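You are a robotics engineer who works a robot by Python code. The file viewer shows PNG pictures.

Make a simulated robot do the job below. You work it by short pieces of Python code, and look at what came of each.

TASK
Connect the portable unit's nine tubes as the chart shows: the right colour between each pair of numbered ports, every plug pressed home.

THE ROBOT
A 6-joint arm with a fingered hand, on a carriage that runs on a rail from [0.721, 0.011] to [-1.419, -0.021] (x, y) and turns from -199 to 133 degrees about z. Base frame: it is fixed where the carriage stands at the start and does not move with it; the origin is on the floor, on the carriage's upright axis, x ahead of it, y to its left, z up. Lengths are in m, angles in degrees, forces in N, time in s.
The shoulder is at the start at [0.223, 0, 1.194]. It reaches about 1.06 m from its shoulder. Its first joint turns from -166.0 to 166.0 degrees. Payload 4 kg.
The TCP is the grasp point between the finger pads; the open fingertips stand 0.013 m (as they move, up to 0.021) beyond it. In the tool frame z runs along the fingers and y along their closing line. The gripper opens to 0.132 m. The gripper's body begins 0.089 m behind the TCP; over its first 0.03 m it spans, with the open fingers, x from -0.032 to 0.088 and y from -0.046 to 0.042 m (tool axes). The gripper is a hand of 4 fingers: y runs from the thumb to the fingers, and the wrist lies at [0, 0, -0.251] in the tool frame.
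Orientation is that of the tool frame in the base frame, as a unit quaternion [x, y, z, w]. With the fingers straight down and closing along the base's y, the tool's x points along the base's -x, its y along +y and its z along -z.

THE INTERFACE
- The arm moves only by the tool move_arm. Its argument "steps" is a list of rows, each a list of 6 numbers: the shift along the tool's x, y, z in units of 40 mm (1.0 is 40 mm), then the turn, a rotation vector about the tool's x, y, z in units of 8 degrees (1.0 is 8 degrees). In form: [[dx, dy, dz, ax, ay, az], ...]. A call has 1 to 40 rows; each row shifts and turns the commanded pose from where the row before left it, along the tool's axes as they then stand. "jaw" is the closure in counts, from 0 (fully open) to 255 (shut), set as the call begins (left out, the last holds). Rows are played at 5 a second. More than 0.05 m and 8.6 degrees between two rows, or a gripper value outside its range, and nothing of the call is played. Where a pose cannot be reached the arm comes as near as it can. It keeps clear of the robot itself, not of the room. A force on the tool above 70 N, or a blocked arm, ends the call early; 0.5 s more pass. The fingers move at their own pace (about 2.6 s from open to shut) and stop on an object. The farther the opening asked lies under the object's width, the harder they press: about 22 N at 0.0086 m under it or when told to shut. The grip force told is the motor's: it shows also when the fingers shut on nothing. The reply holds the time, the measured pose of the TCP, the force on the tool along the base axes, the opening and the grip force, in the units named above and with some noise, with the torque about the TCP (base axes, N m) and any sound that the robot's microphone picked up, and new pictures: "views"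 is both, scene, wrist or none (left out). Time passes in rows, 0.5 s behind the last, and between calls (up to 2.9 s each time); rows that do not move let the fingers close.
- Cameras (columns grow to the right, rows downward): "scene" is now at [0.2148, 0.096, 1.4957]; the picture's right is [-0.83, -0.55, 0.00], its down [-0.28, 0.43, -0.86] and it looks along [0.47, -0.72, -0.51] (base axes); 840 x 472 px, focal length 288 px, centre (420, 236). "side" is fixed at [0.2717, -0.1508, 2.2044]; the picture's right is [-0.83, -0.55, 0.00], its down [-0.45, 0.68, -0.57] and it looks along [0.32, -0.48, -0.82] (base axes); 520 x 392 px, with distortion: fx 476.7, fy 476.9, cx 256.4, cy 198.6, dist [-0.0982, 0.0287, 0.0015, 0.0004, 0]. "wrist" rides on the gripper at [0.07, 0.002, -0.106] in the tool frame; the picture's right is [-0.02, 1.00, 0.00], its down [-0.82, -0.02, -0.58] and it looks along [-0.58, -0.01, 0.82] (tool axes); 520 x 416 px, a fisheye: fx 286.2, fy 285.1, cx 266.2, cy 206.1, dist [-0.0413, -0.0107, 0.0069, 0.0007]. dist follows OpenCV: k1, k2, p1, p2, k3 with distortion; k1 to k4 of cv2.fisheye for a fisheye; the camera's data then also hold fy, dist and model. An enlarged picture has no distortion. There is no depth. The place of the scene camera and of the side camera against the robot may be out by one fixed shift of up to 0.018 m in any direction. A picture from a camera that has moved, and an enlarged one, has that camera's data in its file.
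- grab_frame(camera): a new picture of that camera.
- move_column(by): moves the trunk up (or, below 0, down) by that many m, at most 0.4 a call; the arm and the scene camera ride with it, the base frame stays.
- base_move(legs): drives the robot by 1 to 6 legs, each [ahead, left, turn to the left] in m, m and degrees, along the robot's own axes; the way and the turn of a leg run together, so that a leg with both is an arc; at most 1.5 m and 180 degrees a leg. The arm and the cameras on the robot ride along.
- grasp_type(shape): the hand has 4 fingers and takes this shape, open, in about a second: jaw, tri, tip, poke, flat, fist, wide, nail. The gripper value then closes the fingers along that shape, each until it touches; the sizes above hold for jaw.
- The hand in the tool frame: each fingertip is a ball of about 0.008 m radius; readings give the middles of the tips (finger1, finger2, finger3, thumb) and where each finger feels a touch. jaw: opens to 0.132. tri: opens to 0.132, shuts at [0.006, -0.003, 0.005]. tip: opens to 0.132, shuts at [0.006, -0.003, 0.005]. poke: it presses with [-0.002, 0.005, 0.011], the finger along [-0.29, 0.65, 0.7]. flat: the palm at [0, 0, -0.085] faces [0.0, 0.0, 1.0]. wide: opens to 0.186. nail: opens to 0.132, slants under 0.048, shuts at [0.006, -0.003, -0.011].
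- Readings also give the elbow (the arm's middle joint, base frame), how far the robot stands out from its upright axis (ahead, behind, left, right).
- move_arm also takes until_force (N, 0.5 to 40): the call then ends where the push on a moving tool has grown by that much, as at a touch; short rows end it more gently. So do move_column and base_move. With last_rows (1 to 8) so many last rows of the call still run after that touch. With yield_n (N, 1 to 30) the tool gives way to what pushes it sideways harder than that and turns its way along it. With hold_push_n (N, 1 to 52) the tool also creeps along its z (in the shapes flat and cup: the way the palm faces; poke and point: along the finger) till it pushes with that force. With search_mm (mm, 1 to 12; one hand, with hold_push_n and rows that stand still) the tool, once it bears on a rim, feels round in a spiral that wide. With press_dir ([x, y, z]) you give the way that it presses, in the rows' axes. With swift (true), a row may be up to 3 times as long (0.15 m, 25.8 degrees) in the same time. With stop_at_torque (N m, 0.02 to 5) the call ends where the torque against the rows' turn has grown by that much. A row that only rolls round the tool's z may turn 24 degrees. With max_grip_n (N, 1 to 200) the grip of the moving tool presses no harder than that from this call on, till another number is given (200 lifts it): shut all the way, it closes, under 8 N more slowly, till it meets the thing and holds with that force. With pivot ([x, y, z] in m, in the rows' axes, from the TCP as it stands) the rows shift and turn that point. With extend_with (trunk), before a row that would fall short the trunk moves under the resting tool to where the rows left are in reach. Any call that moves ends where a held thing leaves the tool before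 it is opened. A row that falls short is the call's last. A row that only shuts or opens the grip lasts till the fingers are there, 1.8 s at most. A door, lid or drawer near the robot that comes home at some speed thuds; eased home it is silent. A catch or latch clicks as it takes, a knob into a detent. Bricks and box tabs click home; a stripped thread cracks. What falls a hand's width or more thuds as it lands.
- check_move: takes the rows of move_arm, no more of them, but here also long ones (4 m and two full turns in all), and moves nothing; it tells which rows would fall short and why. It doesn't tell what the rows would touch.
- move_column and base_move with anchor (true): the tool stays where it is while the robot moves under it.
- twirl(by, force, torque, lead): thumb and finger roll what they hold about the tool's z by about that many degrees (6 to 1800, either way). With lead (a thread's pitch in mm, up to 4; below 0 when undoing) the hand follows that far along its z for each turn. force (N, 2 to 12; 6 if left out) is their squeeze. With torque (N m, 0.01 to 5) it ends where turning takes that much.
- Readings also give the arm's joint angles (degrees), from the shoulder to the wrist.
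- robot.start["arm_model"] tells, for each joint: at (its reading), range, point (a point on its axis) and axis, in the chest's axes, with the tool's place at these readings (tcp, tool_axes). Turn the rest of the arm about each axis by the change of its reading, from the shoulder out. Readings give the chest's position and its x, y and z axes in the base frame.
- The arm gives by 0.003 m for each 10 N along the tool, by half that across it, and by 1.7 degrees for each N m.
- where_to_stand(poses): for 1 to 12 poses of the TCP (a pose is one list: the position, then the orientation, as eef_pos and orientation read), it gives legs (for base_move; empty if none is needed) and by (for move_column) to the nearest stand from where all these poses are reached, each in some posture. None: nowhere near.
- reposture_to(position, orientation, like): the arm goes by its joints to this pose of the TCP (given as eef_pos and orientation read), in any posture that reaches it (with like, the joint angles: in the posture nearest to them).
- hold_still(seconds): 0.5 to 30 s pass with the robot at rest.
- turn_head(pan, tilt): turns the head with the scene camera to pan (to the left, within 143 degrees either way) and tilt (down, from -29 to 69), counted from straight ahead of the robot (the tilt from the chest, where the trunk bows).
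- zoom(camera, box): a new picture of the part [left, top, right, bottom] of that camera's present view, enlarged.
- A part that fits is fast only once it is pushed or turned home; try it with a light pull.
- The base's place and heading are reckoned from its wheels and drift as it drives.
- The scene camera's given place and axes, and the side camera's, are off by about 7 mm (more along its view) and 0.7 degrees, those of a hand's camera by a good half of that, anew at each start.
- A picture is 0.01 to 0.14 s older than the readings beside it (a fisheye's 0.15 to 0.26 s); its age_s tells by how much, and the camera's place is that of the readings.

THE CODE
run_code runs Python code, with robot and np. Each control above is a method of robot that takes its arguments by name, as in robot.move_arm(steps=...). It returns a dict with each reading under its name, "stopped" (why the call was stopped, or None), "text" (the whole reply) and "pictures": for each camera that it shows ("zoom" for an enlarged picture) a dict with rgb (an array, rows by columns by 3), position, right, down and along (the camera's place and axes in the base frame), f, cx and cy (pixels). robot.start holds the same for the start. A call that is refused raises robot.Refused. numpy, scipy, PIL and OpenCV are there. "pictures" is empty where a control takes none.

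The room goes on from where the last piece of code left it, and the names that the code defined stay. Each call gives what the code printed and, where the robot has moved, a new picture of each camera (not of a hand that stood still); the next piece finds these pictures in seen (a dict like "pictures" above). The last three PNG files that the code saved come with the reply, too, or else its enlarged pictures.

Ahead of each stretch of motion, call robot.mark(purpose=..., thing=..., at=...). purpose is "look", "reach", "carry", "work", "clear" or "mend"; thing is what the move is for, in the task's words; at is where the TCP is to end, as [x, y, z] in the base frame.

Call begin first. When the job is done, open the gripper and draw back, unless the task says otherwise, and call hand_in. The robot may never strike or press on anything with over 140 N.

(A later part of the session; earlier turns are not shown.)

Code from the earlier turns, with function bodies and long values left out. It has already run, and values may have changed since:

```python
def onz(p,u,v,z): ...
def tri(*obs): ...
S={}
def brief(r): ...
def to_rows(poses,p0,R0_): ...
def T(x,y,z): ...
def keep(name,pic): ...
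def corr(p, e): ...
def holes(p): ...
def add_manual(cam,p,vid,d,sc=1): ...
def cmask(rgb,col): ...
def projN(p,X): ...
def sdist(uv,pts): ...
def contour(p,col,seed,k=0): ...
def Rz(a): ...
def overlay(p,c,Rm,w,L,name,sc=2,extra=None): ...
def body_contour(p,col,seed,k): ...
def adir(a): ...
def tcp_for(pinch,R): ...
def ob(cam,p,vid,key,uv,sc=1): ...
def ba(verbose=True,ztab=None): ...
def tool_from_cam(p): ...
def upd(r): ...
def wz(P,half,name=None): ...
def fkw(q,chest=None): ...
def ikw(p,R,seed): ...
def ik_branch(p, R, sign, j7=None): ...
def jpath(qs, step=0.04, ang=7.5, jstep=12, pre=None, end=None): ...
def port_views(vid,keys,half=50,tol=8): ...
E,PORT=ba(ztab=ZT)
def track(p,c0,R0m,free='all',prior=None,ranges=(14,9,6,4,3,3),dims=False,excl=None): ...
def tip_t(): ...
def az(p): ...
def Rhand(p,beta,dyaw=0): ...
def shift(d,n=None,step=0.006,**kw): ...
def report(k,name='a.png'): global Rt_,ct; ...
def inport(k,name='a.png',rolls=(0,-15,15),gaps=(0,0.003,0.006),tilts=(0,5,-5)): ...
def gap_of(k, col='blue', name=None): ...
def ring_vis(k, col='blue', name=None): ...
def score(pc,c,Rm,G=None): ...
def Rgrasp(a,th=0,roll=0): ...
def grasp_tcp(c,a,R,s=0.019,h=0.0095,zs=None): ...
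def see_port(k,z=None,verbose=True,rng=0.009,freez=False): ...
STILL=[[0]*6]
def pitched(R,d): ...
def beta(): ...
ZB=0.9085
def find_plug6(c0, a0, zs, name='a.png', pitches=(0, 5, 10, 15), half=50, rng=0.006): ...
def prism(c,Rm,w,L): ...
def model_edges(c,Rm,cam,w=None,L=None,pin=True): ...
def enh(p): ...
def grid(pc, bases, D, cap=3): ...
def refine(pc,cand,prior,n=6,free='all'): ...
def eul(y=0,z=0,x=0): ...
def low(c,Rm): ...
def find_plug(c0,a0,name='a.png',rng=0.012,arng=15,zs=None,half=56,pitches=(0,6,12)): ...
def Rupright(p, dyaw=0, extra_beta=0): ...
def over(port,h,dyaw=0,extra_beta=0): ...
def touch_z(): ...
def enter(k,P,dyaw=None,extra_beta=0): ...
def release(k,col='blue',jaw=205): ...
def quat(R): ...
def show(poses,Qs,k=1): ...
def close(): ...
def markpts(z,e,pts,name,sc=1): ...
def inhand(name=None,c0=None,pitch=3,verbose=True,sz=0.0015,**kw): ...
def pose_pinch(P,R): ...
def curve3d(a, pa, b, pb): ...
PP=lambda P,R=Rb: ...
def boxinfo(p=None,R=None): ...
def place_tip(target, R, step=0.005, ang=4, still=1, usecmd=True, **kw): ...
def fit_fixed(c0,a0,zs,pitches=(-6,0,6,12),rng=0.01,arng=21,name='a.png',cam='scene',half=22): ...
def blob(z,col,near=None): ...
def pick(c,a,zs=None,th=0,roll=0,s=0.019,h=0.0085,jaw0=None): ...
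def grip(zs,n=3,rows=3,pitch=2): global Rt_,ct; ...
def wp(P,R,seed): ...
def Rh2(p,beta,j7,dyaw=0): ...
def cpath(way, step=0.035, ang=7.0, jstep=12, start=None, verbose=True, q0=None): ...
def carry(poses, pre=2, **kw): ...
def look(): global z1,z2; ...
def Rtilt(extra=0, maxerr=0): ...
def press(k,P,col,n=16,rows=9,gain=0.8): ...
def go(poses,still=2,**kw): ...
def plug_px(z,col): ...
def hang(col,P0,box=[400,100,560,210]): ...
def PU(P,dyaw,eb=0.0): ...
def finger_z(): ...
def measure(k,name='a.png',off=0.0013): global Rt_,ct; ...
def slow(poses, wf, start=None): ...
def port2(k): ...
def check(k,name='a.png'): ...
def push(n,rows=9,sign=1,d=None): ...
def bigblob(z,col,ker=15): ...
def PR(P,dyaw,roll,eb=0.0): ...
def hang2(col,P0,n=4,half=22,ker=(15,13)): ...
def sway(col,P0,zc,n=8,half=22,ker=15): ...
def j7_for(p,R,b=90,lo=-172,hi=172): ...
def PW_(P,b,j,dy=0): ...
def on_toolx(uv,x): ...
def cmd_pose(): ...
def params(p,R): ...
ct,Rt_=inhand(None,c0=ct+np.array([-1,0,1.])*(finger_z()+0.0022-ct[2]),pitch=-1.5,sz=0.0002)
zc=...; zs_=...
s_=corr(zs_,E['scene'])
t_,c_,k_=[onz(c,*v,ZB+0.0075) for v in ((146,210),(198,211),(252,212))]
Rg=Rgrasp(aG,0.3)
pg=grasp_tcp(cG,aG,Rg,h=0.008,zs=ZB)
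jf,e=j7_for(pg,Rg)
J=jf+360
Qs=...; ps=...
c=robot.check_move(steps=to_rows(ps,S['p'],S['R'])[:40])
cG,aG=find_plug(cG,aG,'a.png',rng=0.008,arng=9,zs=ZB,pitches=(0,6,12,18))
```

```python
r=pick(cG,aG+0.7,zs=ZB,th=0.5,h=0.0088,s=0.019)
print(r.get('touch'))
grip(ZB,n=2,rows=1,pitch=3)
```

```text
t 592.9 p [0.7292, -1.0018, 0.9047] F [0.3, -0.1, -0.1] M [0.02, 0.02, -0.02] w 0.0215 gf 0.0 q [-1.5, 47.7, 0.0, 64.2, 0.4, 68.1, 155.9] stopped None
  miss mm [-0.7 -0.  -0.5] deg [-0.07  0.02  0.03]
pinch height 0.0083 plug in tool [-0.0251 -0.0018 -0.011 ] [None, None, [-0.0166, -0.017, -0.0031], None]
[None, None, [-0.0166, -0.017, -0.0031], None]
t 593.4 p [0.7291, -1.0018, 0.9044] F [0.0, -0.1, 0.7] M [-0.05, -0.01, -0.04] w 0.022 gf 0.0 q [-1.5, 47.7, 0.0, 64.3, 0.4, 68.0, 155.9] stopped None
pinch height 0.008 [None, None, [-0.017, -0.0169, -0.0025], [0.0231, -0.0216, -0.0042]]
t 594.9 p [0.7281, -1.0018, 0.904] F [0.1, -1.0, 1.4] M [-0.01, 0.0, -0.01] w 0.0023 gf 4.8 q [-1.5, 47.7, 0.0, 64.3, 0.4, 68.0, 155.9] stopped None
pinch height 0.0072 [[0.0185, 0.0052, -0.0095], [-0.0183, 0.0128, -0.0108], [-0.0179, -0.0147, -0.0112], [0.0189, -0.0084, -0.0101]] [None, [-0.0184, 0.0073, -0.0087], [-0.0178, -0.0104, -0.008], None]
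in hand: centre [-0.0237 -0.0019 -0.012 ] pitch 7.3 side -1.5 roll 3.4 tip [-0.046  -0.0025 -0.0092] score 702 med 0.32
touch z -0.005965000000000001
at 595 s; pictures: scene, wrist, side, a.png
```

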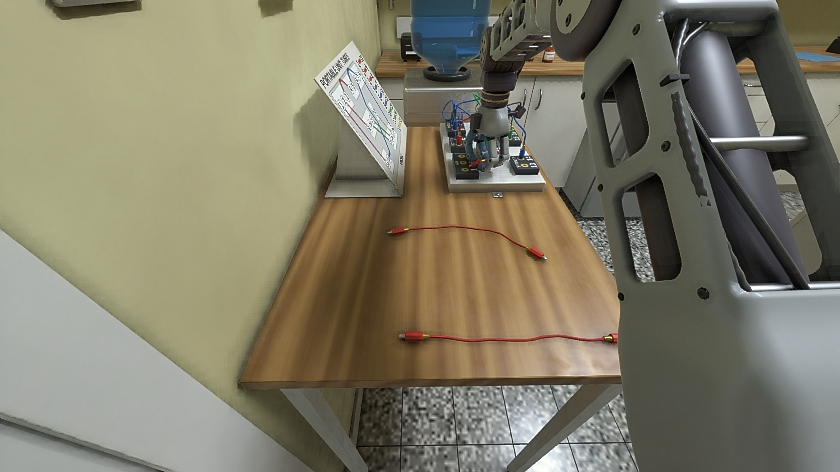

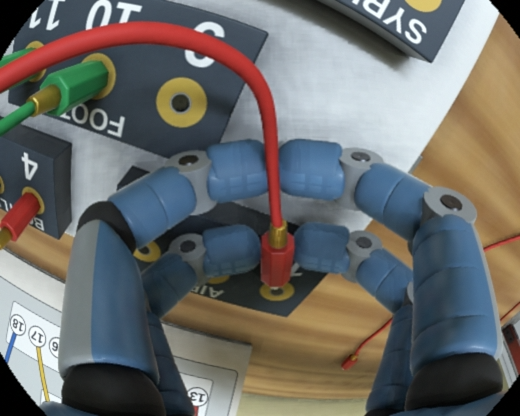

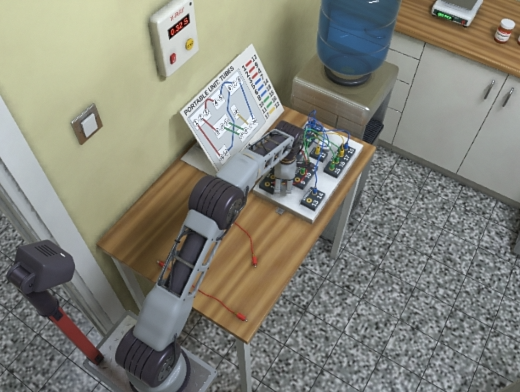

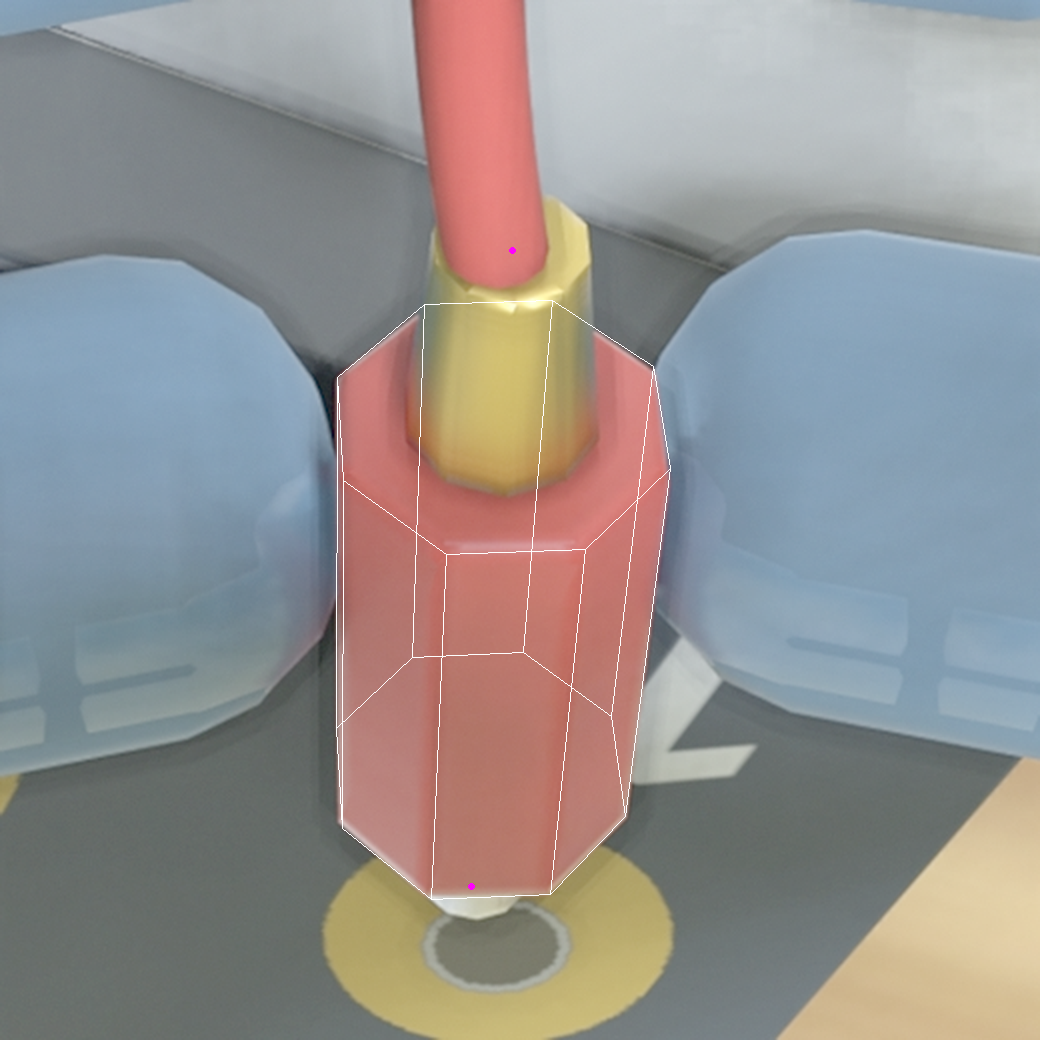

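```python
r=upd(robot.move_arm(steps=STILL*2,jaw=255,max_grip_n=18));brief(r);print(r['fingertips'],r.get('touch'))
ct,Rt_=inhand('a.png',c0=ct,pitch=7,sz=0.0008)
P3=PORT[3]+[0.001,-0.001,0]
RI=Rupright(PORT[3],-6,1.0);pI=P3+[0,0,0.012]-RI@tip_t();print(params(pI,RI));boxinfo(pI-[0,0,0.022],RI)
j0=j7_for(S['p'],S['R'])[0]
way=[(S['p']+[0.001,0.002,0.025],89,j0,0),PW_([0.765,-0.985,0.995],72,132),PW_([0.795,-0.985,1.055],48,96),PW_([0.815,-1.005,1.06],27,66,0),PW_([0.806,-1.032,1.012],13,72,-3),(pI+[0,0.001,0.018],RI)]
ps,Qs=cpath(way,step=0.03,ang=7.5,ramp=3)
show(ps,Qs,2);print(len(ps))
c=robot.check_move(steps=to_rows(ps,S['p'],S['R'])[:40]);print(c['text'][:200])
```

```text
t 595.8 p [0.7277, -1.0017, 0.9036] F [-2.9, 1.3, -0.6] M [-0.01, 0.0, 0.0] w 0.0007 gf 10.2 q [-1.5, 47.8, 0.0, 64.3, 0.4, 68.0, 155.8] stopped None
[[0.0188, 0.0025, -0.0109], [-0.0182, 0.0121, -0.0113], [-0.0183, -0.0116, -0.0122], [0.0186, -0.0053, -0.0126]] [None, [-0.0191, 0.0075, -0.0092], [-0.0182, -0.0065, -0.0115], None]
in hand: centre [-0.024  -0.0015 -0.0127] pitch 10.5 side -1.0 roll 4.0 tip [-0.0462 -0.0019 -0.0086] score 705 med 0.34
(np.float64(11.466344282114816), np.float64(88.96581326530767), np.float64(-5.959043688017317))
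box bottom corners [[0.7854, -0.9524, 0.9109], [0.7854, -0.922, 0.9171], [0.7714, -0.9525, 0.9112], [0.7714, -0.9221, 0.9173]]
n 24 ok True err 0.0 
 min [ -9.  20.  64.  -0. -45.  65.] max [ -2.  48. 111.  12.  69. 156.] maxstep [ 1.  5.  4.  3. 12.  6.] end [ -8.  36. 110.  12. -45.  82.]
[ 0.729 -1.003  0.913] b 90 [ -2.  47.  64.   0.  69. 156.]
[ 0.736 -1.001  0.955] b 84 [ -2.  42.  68.   0.  65. 151.]
[ 0.746 -1.001  0.976] b 77 [ -3.  36.  76.   0.  55. 139.]
[ 0.758 -1.001  0.999] b 69 [ -4.  31.  82.   0.  45. 127.]
[ 0.772 -1.002  1.027] b 61 [ -5.  27.  87.   0.  37. 116.]
[ 0.786 -1.004  1.05 ] b 53 [ -6.  23.  92.   0.  28. 104.]
[ 0.799 -1.007  1.061] b 45 [-7. 21. 97.  0. 17. 92.]
[ 0.811 -1.01   1.066] b 39 [ -8.  20. 101.   0.   8.  79.]
[ 0.823 -1.018  1.07 ] b 31 [ -9.  20. 105.  -0.  -5.  67.]
[ 0.819 -1.035  1.049] b 18 [ -9.  25. 111.   4. -29.  65.]
[ 0.799 -1.056  1.004] b 12 [ -9.  33. 111.  10. -42.  73.]
[ 0.781 -1.064  0.984] b 11 [ -8.  36. 110.  12. -45.  81.]
24
every row is in reach
fingertips at the last pose, as now bent (base frame): [[0.776, -1.057, 1.001], [0.767, -1.049, 0.966], [0.79, -1.048, 0.966], [0.784, -1.056, 1.003]]
at 599 s; pictures: scene, wrist, side, a.png
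```

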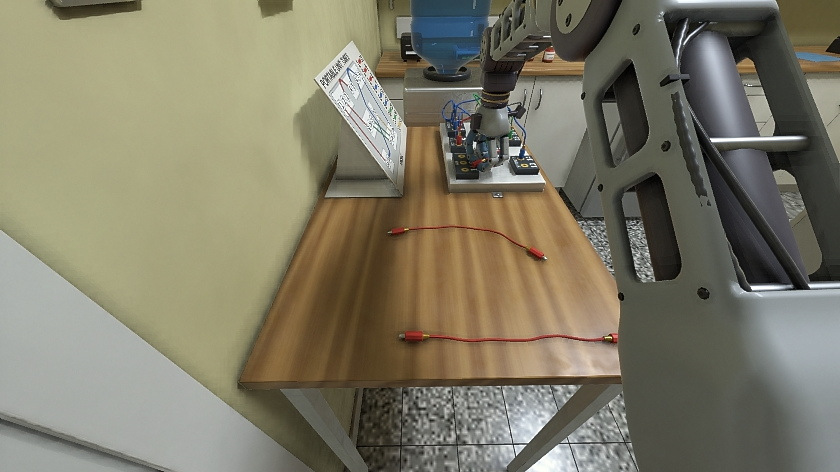

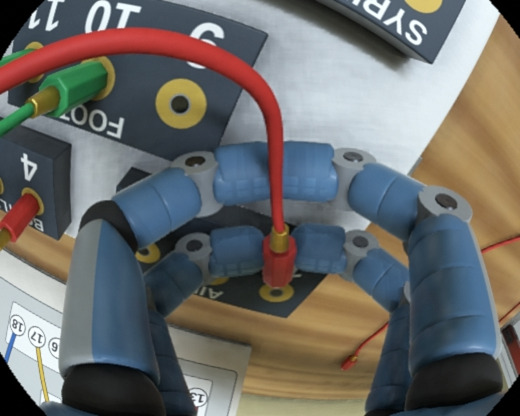

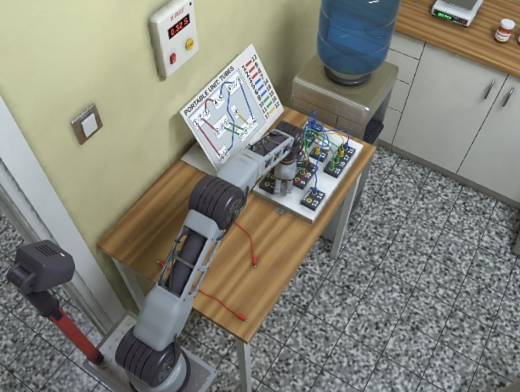

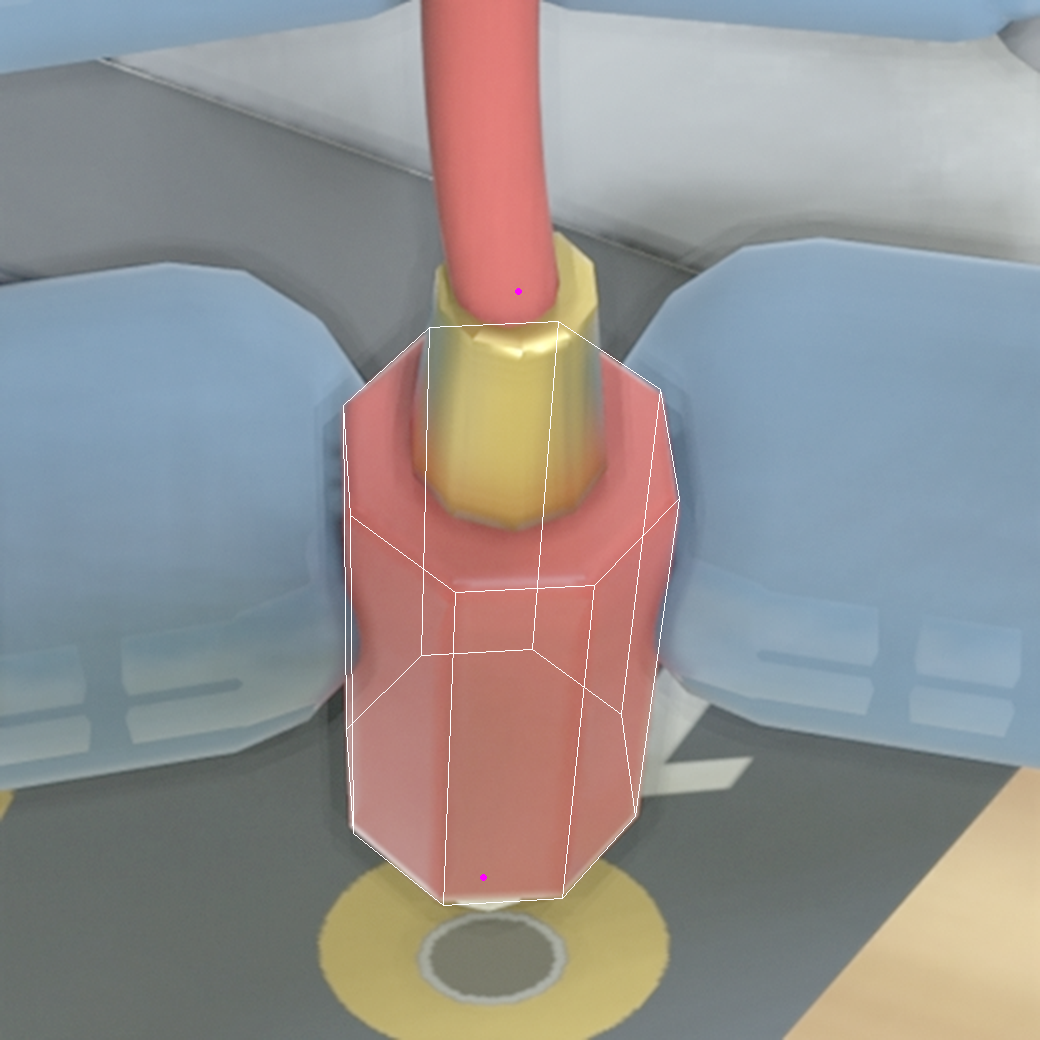

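```python
r=upd(robot.hold_still(seconds=0.5));brief(r);print(r['fingertips'],r.get('touch'))
ct,Rt_=inhand('a.png',c0=ct,pitch=10,sz=0.0008)
```

```text
t 602.2 p [0.7277, -1.0017, 0.9035] F [-2.4, 0.5, -0.4] M [-0.01, -0.02, 0.04] w 0.0001 gf 18.1 q [-1.5, 47.7, 0.0, 64.4, 0.4, 68.0, 155.8] stopped None
[[0.0188, 0.0025, -0.0109], [-0.0182, 0.0121, -0.0113], [-0.0173, -0.0113, -0.0118], [0.0186, -0.0053, -0.0126]] [None, [-0.0187, 0.0064, -0.0089], [-0.0172, -0.0056, -0.0116], None]
in hand: centre [-0.024  -0.0012 -0.013 ] pitch 11.5 side -1.0 roll 3.6 tip [-0.046  -0.0015 -0.0085] score 703 med 0.35
at 602 s; pictures: scene, wrist, side, a.png
```

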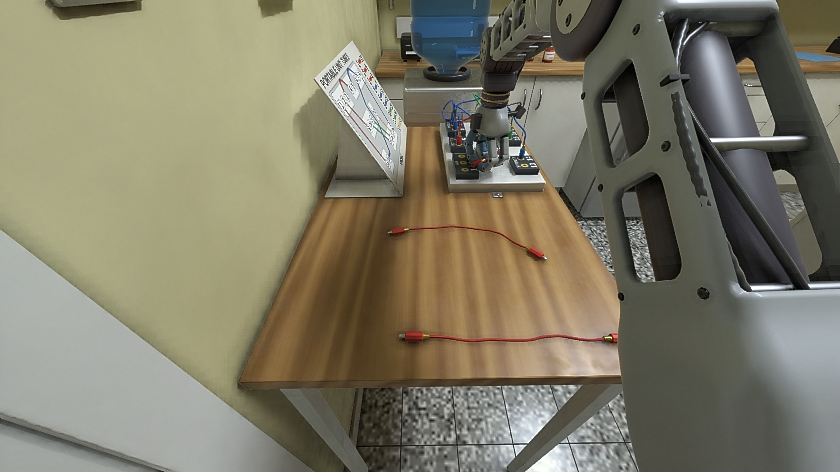

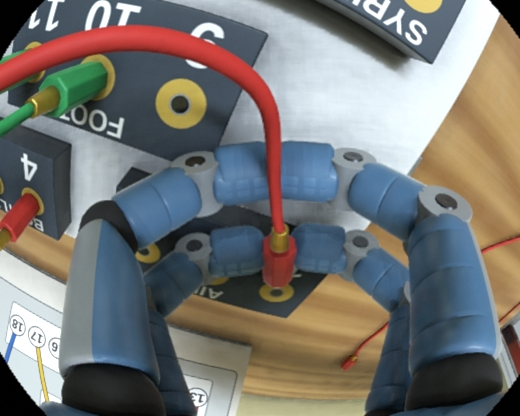

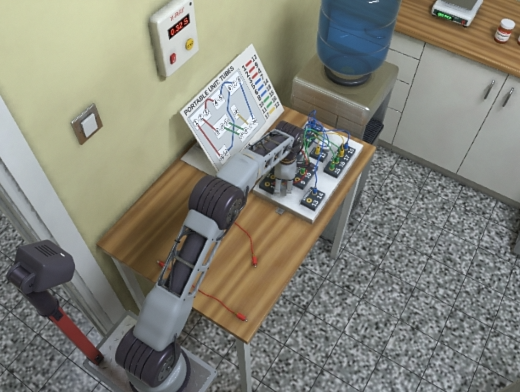

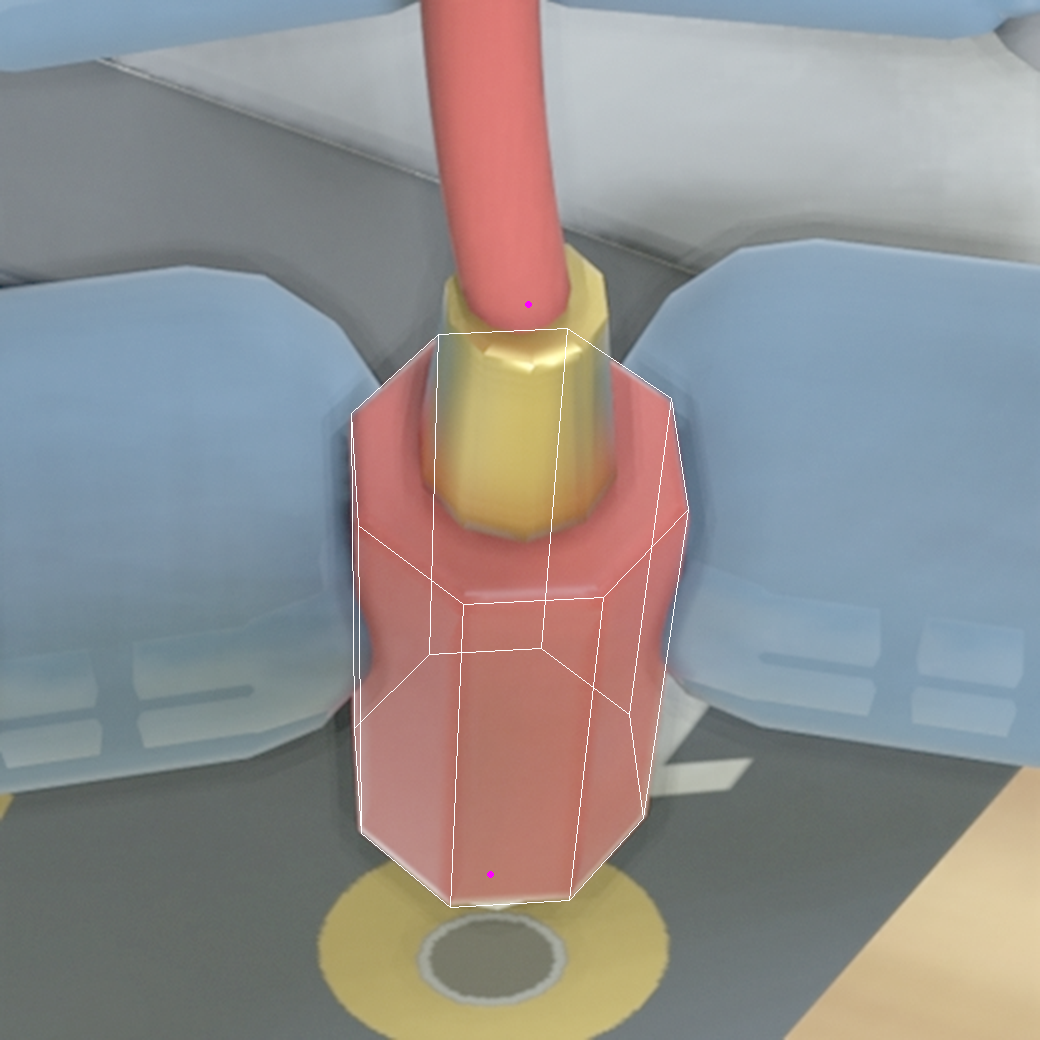

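```python
r=upd(robot.hold_still(seconds=3));brief(r)
c2,R2=inhand(None,c0=ct,pitch=11,sz=0.0008)
```

```text
t 608.2 p [0.7277, -1.0018, 0.9036] F [-3.4, 0.5, 0.6] M [-0.02, 0.0, 0.07] w 0.0001 gf 18.4 q [-1.5, 47.7, 0.0, 64.4, 0.4, 68.0, 155.8] stopped None
in hand: centre [-0.0239 -0.0011 -0.0131] pitch 12.0 side -0.6 roll 3.8 tip [-0.0459 -0.0014 -0.0084] score 702 med 0.32
at 608 s; pictures: scene, wrist, side, 1404_zoom.png
```

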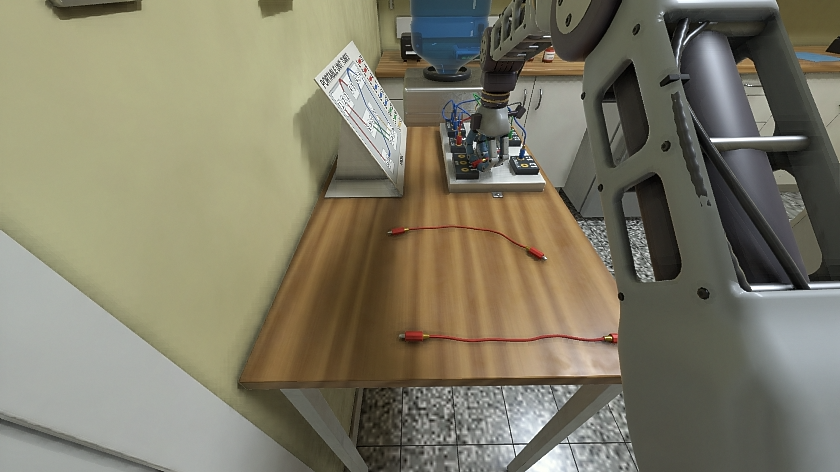

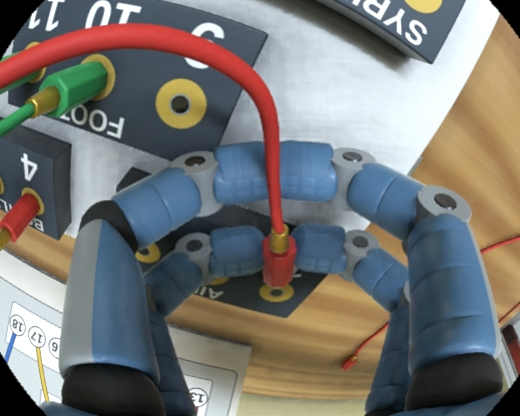

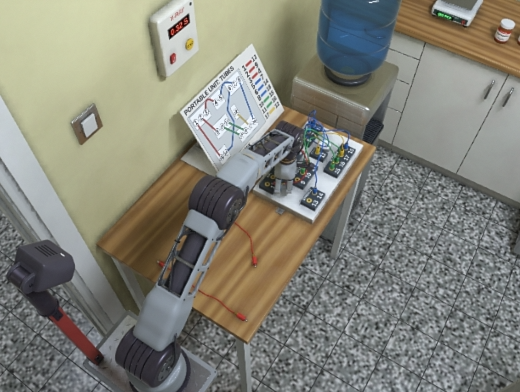

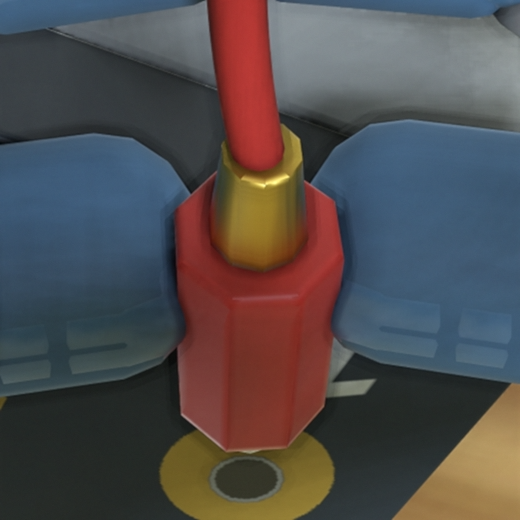

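```python
ct,Rt_=c2,R2
RI=Rupright(PORT[3],-6,0.0);pI=P3+[0,0,0.012]-RI@tip_t()
j0=j7_for(S['p'],S['R'])[0]
way=[(S['p']+[0.001,0.002,0.025],89,j0,0),PW_([0.765,-0.985,0.995],72,132),PW_([0.795,-0.985,1.055],48,96),PW_([0.815,-1.005,1.06],27,66,0),PW_([0.806,-1.032,1.012],14,72,-3),(pI+[0,0.001,0.018],RI)]
ps,Qs=cpath(way,step=0.03,ang=7.5,ramp=3)
robot.mark(purpose='carry',thing='red tube for 3-4, second plug to port 3',at=[float(v) for v in pI])
r=carry(ps,pre=0);print(r['fingertips'])
ct,Rt_=inhand('a.png',c0=ct,pitch=11,sz=0.0004)
P=see_port(3);print('tip-port mm',((T(*tip_t())-P)*1000).round(1),'axis',(S['R']@Rt_[:,0]).round(3),'beta',beta().round(1));look()
```

```text
n 24 ok True err 0.0 
 min [ -9.  20.  64.  -0. -44.  65.] max [ -2.  48. 111.  12.  69. 156.] maxstep [ 1.  5.  4.  3. 12.  6.] end [ -8.  36. 110.  12. -44.  82.]
cmd-meas mm [0. 0. 0.]
t 609.0 p [0.7283, -1.0019, 0.9038] F [-0.3, 0.1, -0.3] M [0.01, -0.04, 0.0] w 0.0001 gf 17.8 q [-1.5, 47.8, 0.0, 64.3, 0.4, 68.0, 155.9] stopped stopped in row 2: the held thing left the tool; the commanded pose is now the measured one
  miss mm [-50.2  61.4 -77.7] touch [None, [-0.0179, 0.0063, -0.0115], [-0.0172, -0.0056, -0.012], None] heard None
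[[0.0188, 0.0025, -0.0109], [-0.0179, 0.0115, -0.0127], [-0.0173, -0.0113, -0.0118], [0.0188, -0.0048, -0.0116]]
in hand: centre [-0.0236  0.0001 -0.0127] pitch 12.4 side -0.7 roll 4.6 tip [-0.0455 -0.0001 -0.0079] score 701 med 0.32
port 3 [ 0.7816 -1.0505  0.9085] off mm [ 2.2 -3.2  0. ] ring d 18.21 n 182 by size [ 0.9 -3.   1.1]
tip-port mm [-11.4  66.7   3.7] axis [ 0.883  0.42  -0.208] beta 89.6
at 613 s; pictures: scene, wrist, side, a.png, b.png, c.png
```

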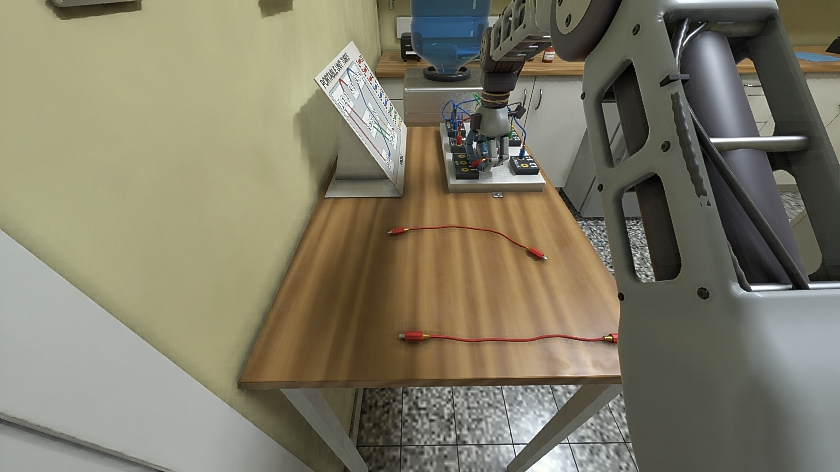

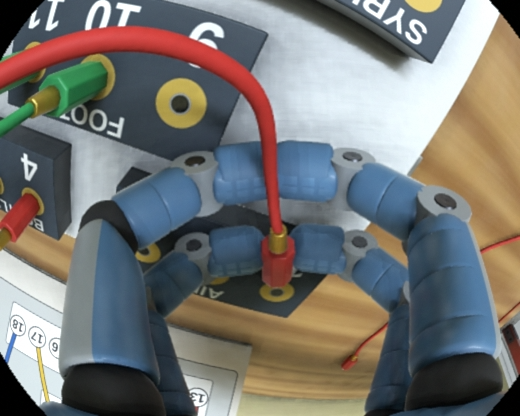

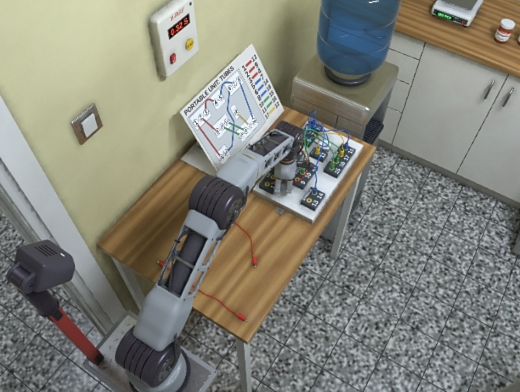

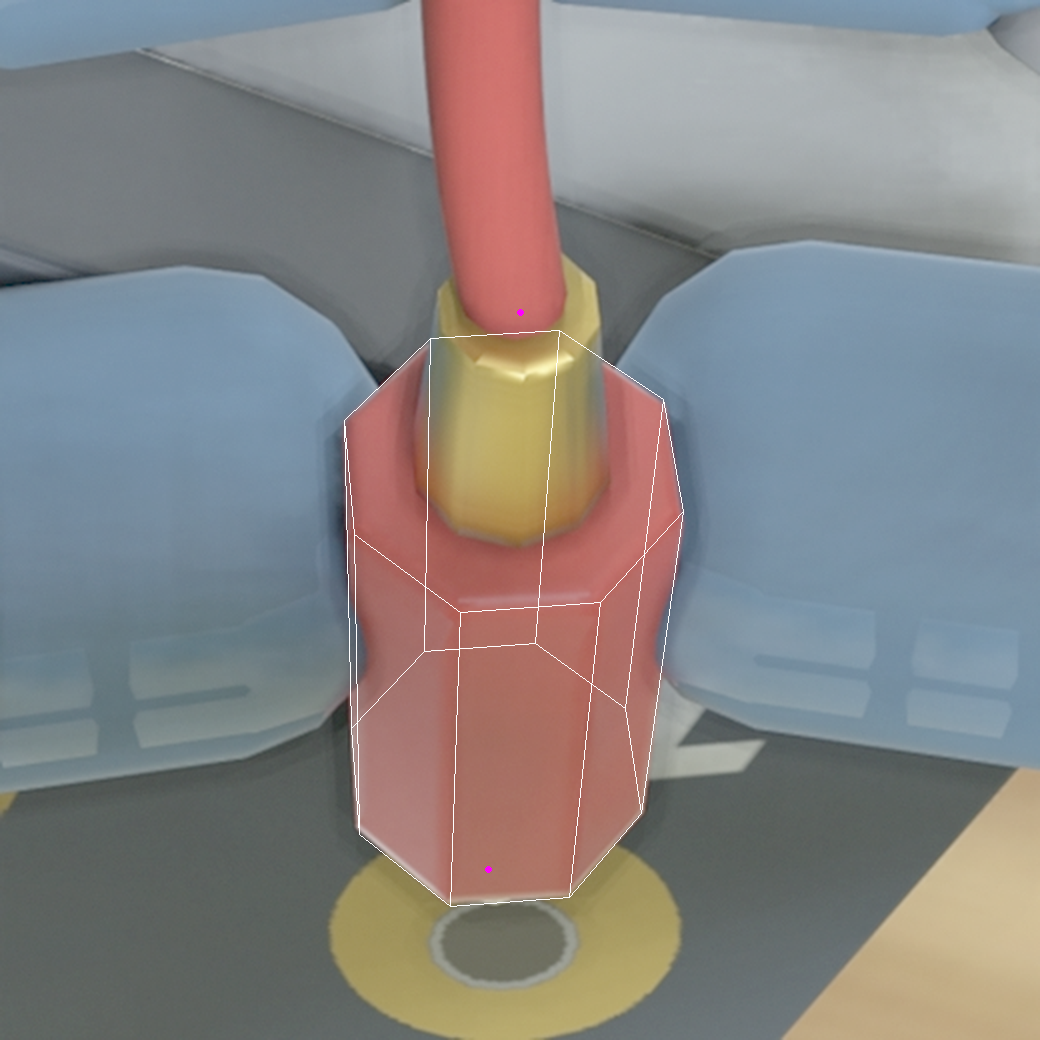

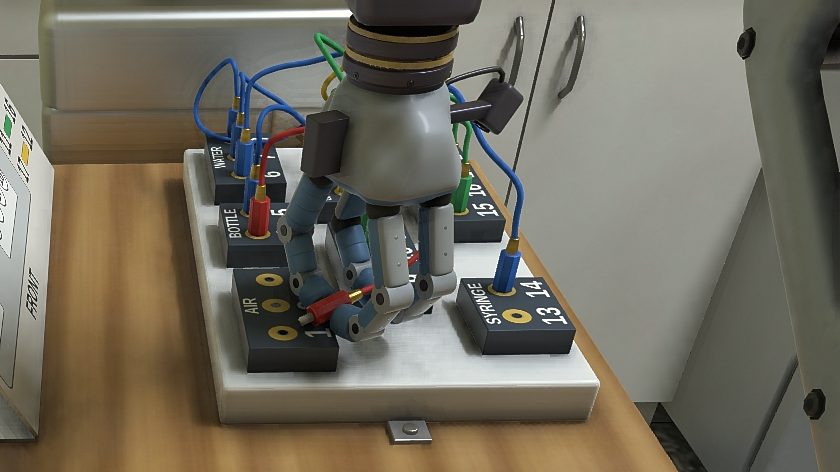

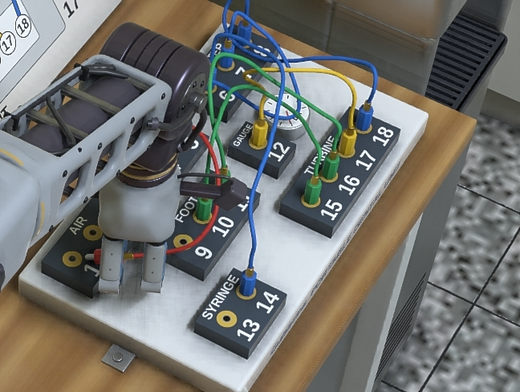

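```python
r=upd(robot.hold_still(seconds=0.5));ct,Rt_=inhand(None,c0=c2,pitch=12,sz=0.0004)
RI=Rupright(PORT[3],-6,0.0);pI=P3+[0,0,0.012]-RI@tip_t()
j0=j7_for(S['p'],S['R'])[0]
way=[(S['p']+[0.001,0.002,0.025],89,j0,0),PW_([0.765,-0.985,0.995],72,132),PW_([0.795,-0.985,1.055],48,96),PW_([0.815,-1.005,1.06],27,66,0),PW_([0.806,-1.032,1.012],14,72,-3),(pI+[0,0.001,0.018],RI)]
ps,Qs=cpath(way,step=0.03,ang=7.5,ramp=3)
r=carry(ps,pre=0);print(r['fingertips'])
if not r['stopped']:
    ct,Rt_=inhand('a.png',c0=ct,pitch=11,sz=0.0004)
    P=see_port(3);print('tip-port mm',((T(*tip_t())-P)*1000).round(1),'axis',(S['R']@Rt_[:,0]).round(3),'beta',beta().round(1))
look()
```

```text
in hand: centre [-0.0238 -0.0016 -0.0133] pitch 12.9 side -0.2 roll 4.0 tip [-0.0457 -0.0017 -0.0083] score 704 med 0.3
n 24 ok True err 0.0 
 min [ -9.  20.  64.  -0. -43.  65.] max [ -2.  48. 111.  12.  69. 156.] maxstep [ 1.  5.  4.  3. 12.  6.] end [ -8.  36. 109.  12. -43.  83.]
cmd-meas mm [0. 0. 0.]
t 624.5 p [0.7801, -1.065, 0.9803] F [0.9, 0.3, -0.6] M [-0.01, 0.01, -0.01] w 0.0001 gf 17.5 q [-7.9, 35.9, 0.0, 109.6, 12.0, -43.1, 82.9] stopped None
  miss mm [ 1.5  0.4 -0.8] touch [None, [-0.0175, 0.0075, -0.0111], [-0.0187, -0.0057, -0.0118], None] heard None
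[[0.0188, 0.0025, -0.0109], [-0.0181, 0.0107, -0.0105], [-0.0173, -0.0113, -0.0118], [0.0188, -0.0048, -0.0116]]
in hand: centre [-0.0235 -0.0017 -0.0132] pitch 14.9 side -0.6 roll 3.5 tip [-0.0453 -0.0019 -0.0074] score 714 med 0.33
port 3 [ 0.7818 -1.0476  0.9085] off mm [ 2.4 -0.4  0. ] ring d 18.09 n 394 by size [ 2.4 -0.1  0.8]
tip-port mm [ 0.4 -0.2 29.5] axis [ 0.008 -0.032 -0.999] beta 13.0
at 625 s; pictures: scene, wrist, side, a.png, b.png, c.png
```

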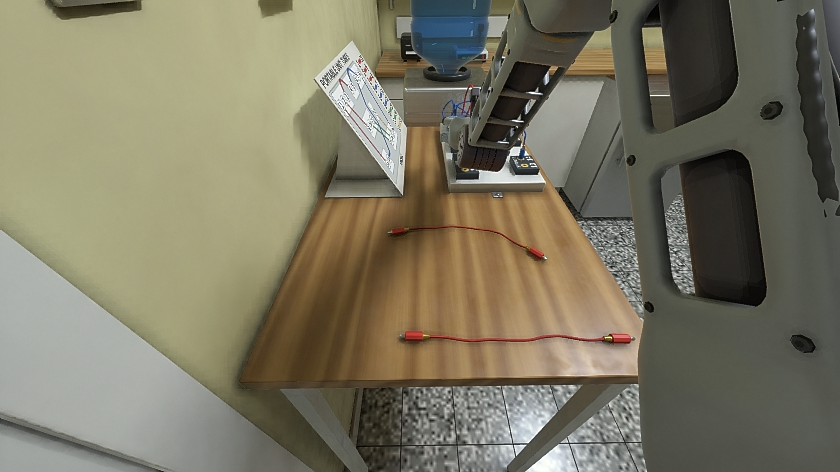

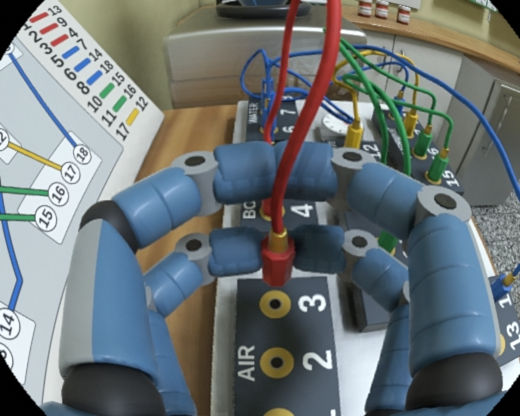

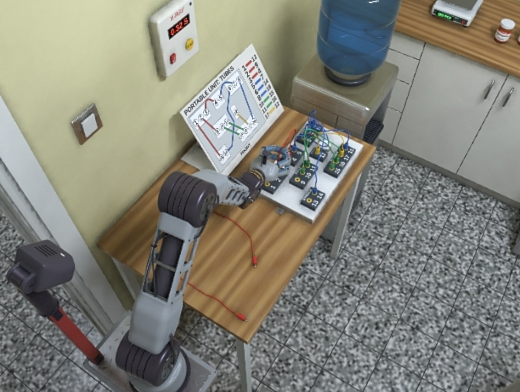

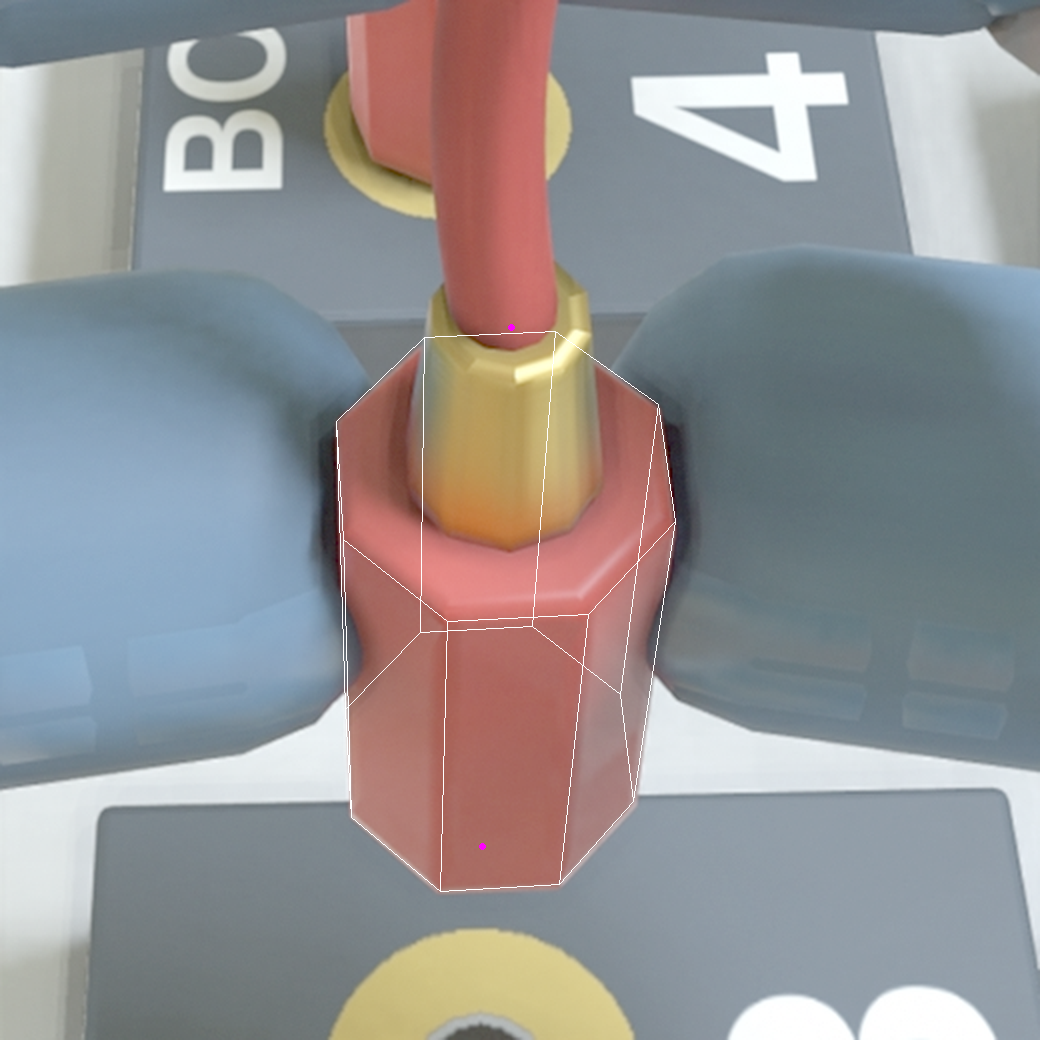

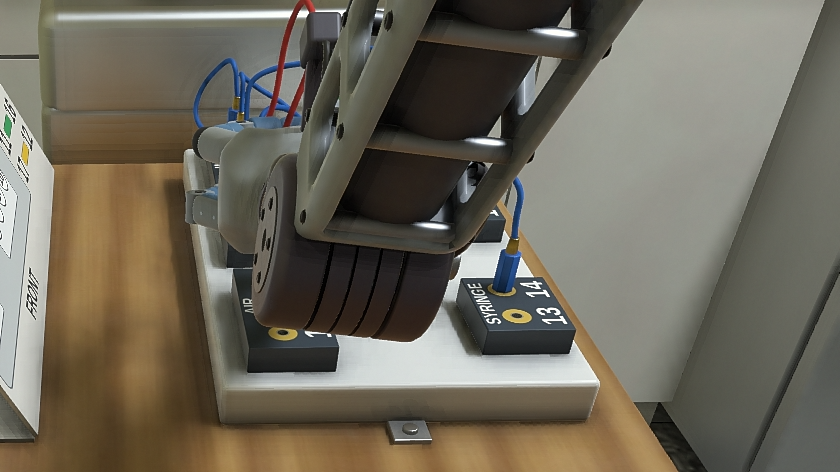

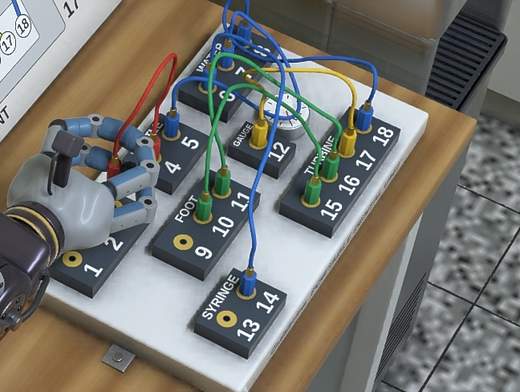

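```python
r=place_tip(P+[0,0,0.002],Rtilt(0.0),step=0.008,still=2)
ct,Rt_=inhand('b.png',c0=ct,pitch=15,sz=0.0003)
P=check(3);print(r.get('touch'))
```

```text
t 625.9 p [0.7791, -1.0653, 0.9528] F [0.0, -0.1, -0.3] M [-0.01, 0.0, -0.01] w 0.0001 gf 17.7 q [-7.9, 38.4, 0.0, 109.1, 11.9, -43.2, 82.8] stopped None
  miss mm [-1.4 -0.6 -0.2] deg [-0.22  0.01 -0.02]
in hand: centre [-0.0235 -0.0017 -0.0134] pitch 14.3 side -0.6 roll -41.9 tip [-0.0453 -0.0019 -0.0078] score 714 med 0.3
port 3 [ 0.7809 -1.0477  0.9085] off mm [ 1.5 -0.4  0. ] ring d 18.1 n 331 by size [ 1.5 -0.1  0.7]
tip-port mm [-0.6 -0.5  1.2] ahead 0.5 left -0.6 axis [ 0.     0.006 -1.   ] beta 14.6
[None, [-0.018, 0.0066, -0.0118], [-0.0178, -0.0054, -0.0119], None]
at 626 s; pictures: scene, wrist, side, b.png, a.png
```

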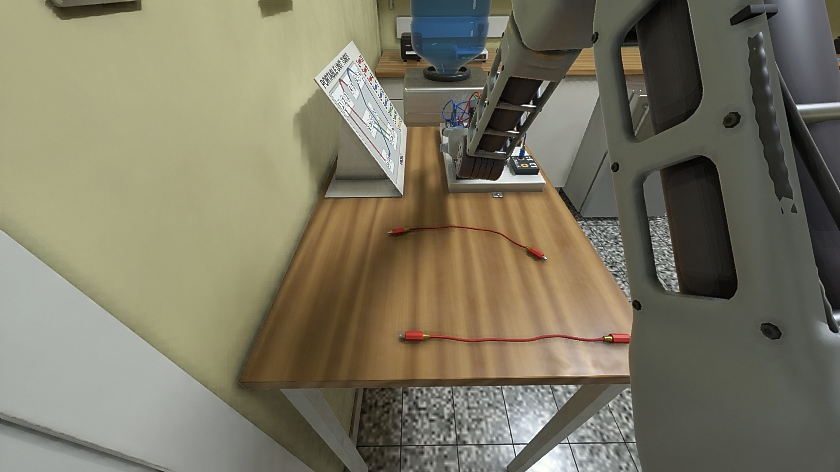

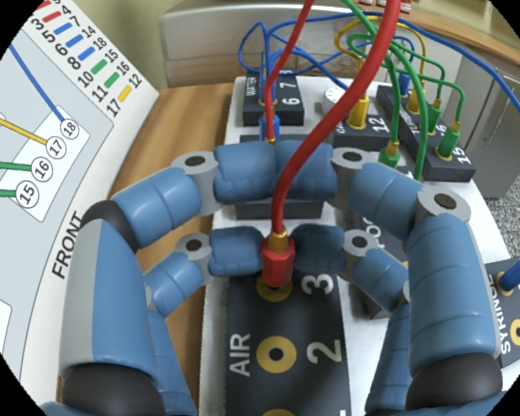

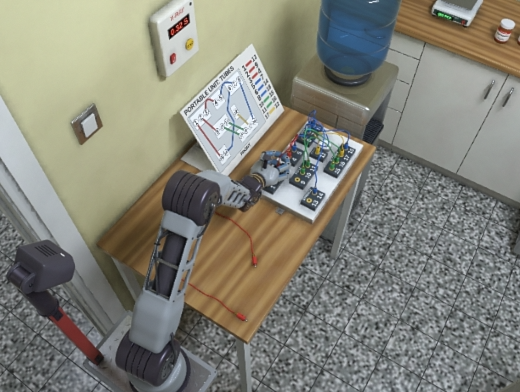

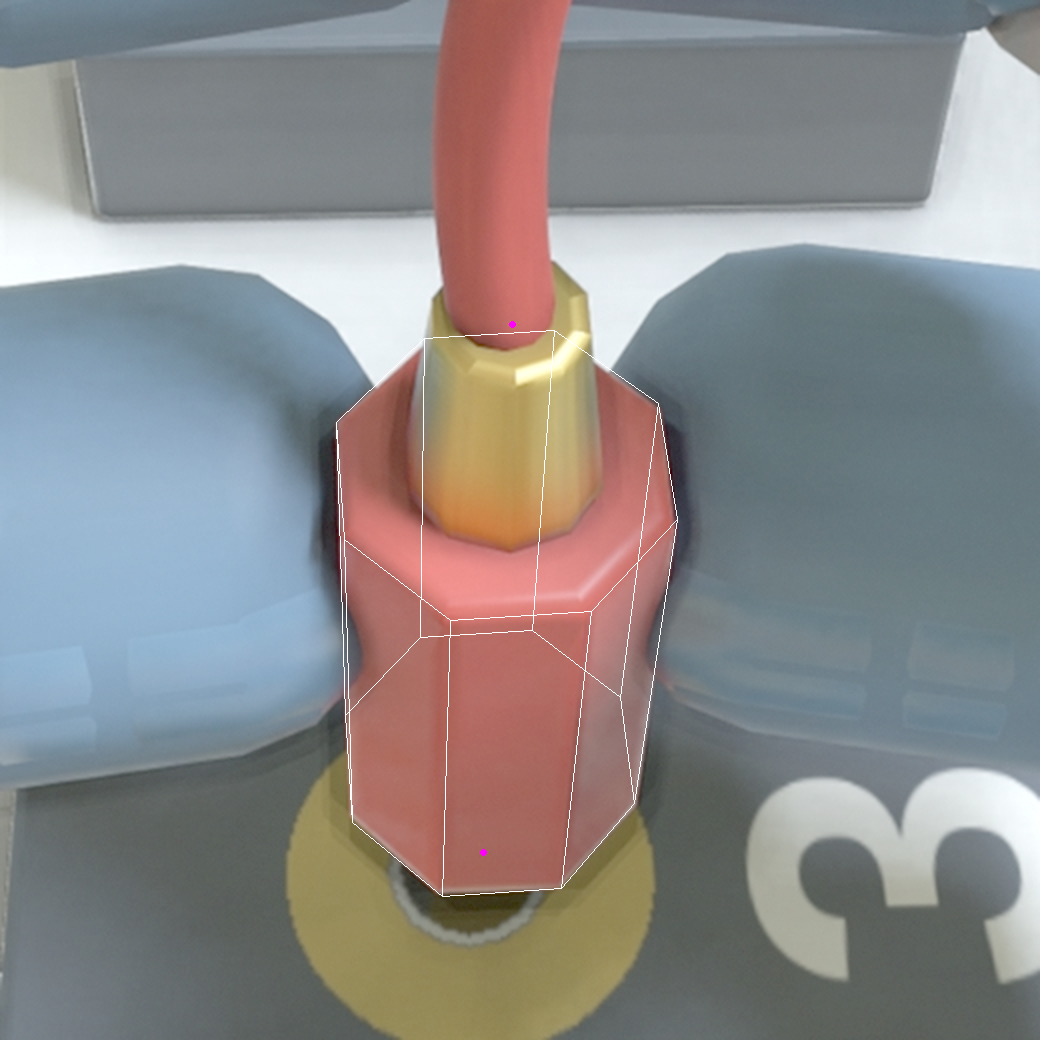

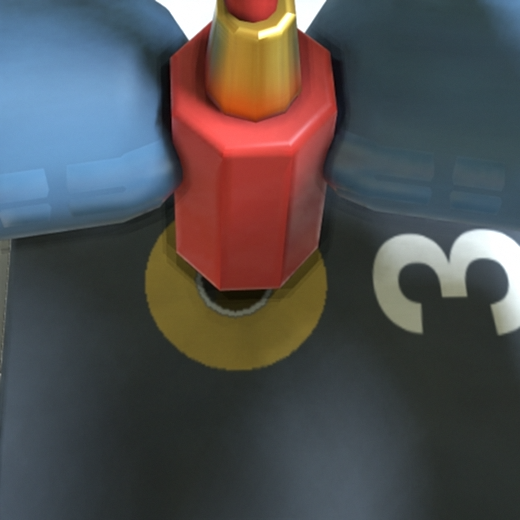

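```python
r=press(3,P,'red',gain=0.8);print(r.get('heard'))
if r.get('heard')=='snap':
    release(3,'red',jaw=214);look()
```

```text
t 628.0 p [0.7797, -1.0652, 0.9385] F [-0.5, 0.0, 16.6] M [0.25, 0.01, 0.01] w 0.0001 gf 18.3 q [-8.0, 40.1, 0.0, 109.0, 11.7, -45.1, 83.3] stopped None
  mean [-0.52, -0.59, 10.0] heard snap
tip-port mm [  0.4  -1.  -13.2] [None, [-0.0179, 0.0067, -0.0122], [-0.0181, -0.0062, -0.012], None]
snap
spring mm [ 0.1 -1.5  6.9]
t 628.5 p [0.7798, -1.0655, 0.939] F [-0.3, 0.4, 8.0] M [0.13, -0.01, -0.02] w 0.0001 gf 17.8 q [-8.0, 39.9, 0.0, 108.9, 11.8, -44.5, 83.1] stopped None
  moved mm [0.2 0.8 1.1] asked [ 0.1 -0.8  5.4]
t 630.6 p [0.7797, -1.067, 0.94] F [-1.4, 0.2, 0.3] M [0.02, 0.0, -0.02] w 0.0215 gf 0.1 q [-7.9, 39.8, 0.0, 109.0, 11.8, -44.5, 83.1] stopped None
heard None
ring showing mm 3.18 [3.  3.2 3.3 3.3 3.1 3.5 4.2]
at 631 s; pictures: scene, wrist, side, a.png, b.png, c.png
```

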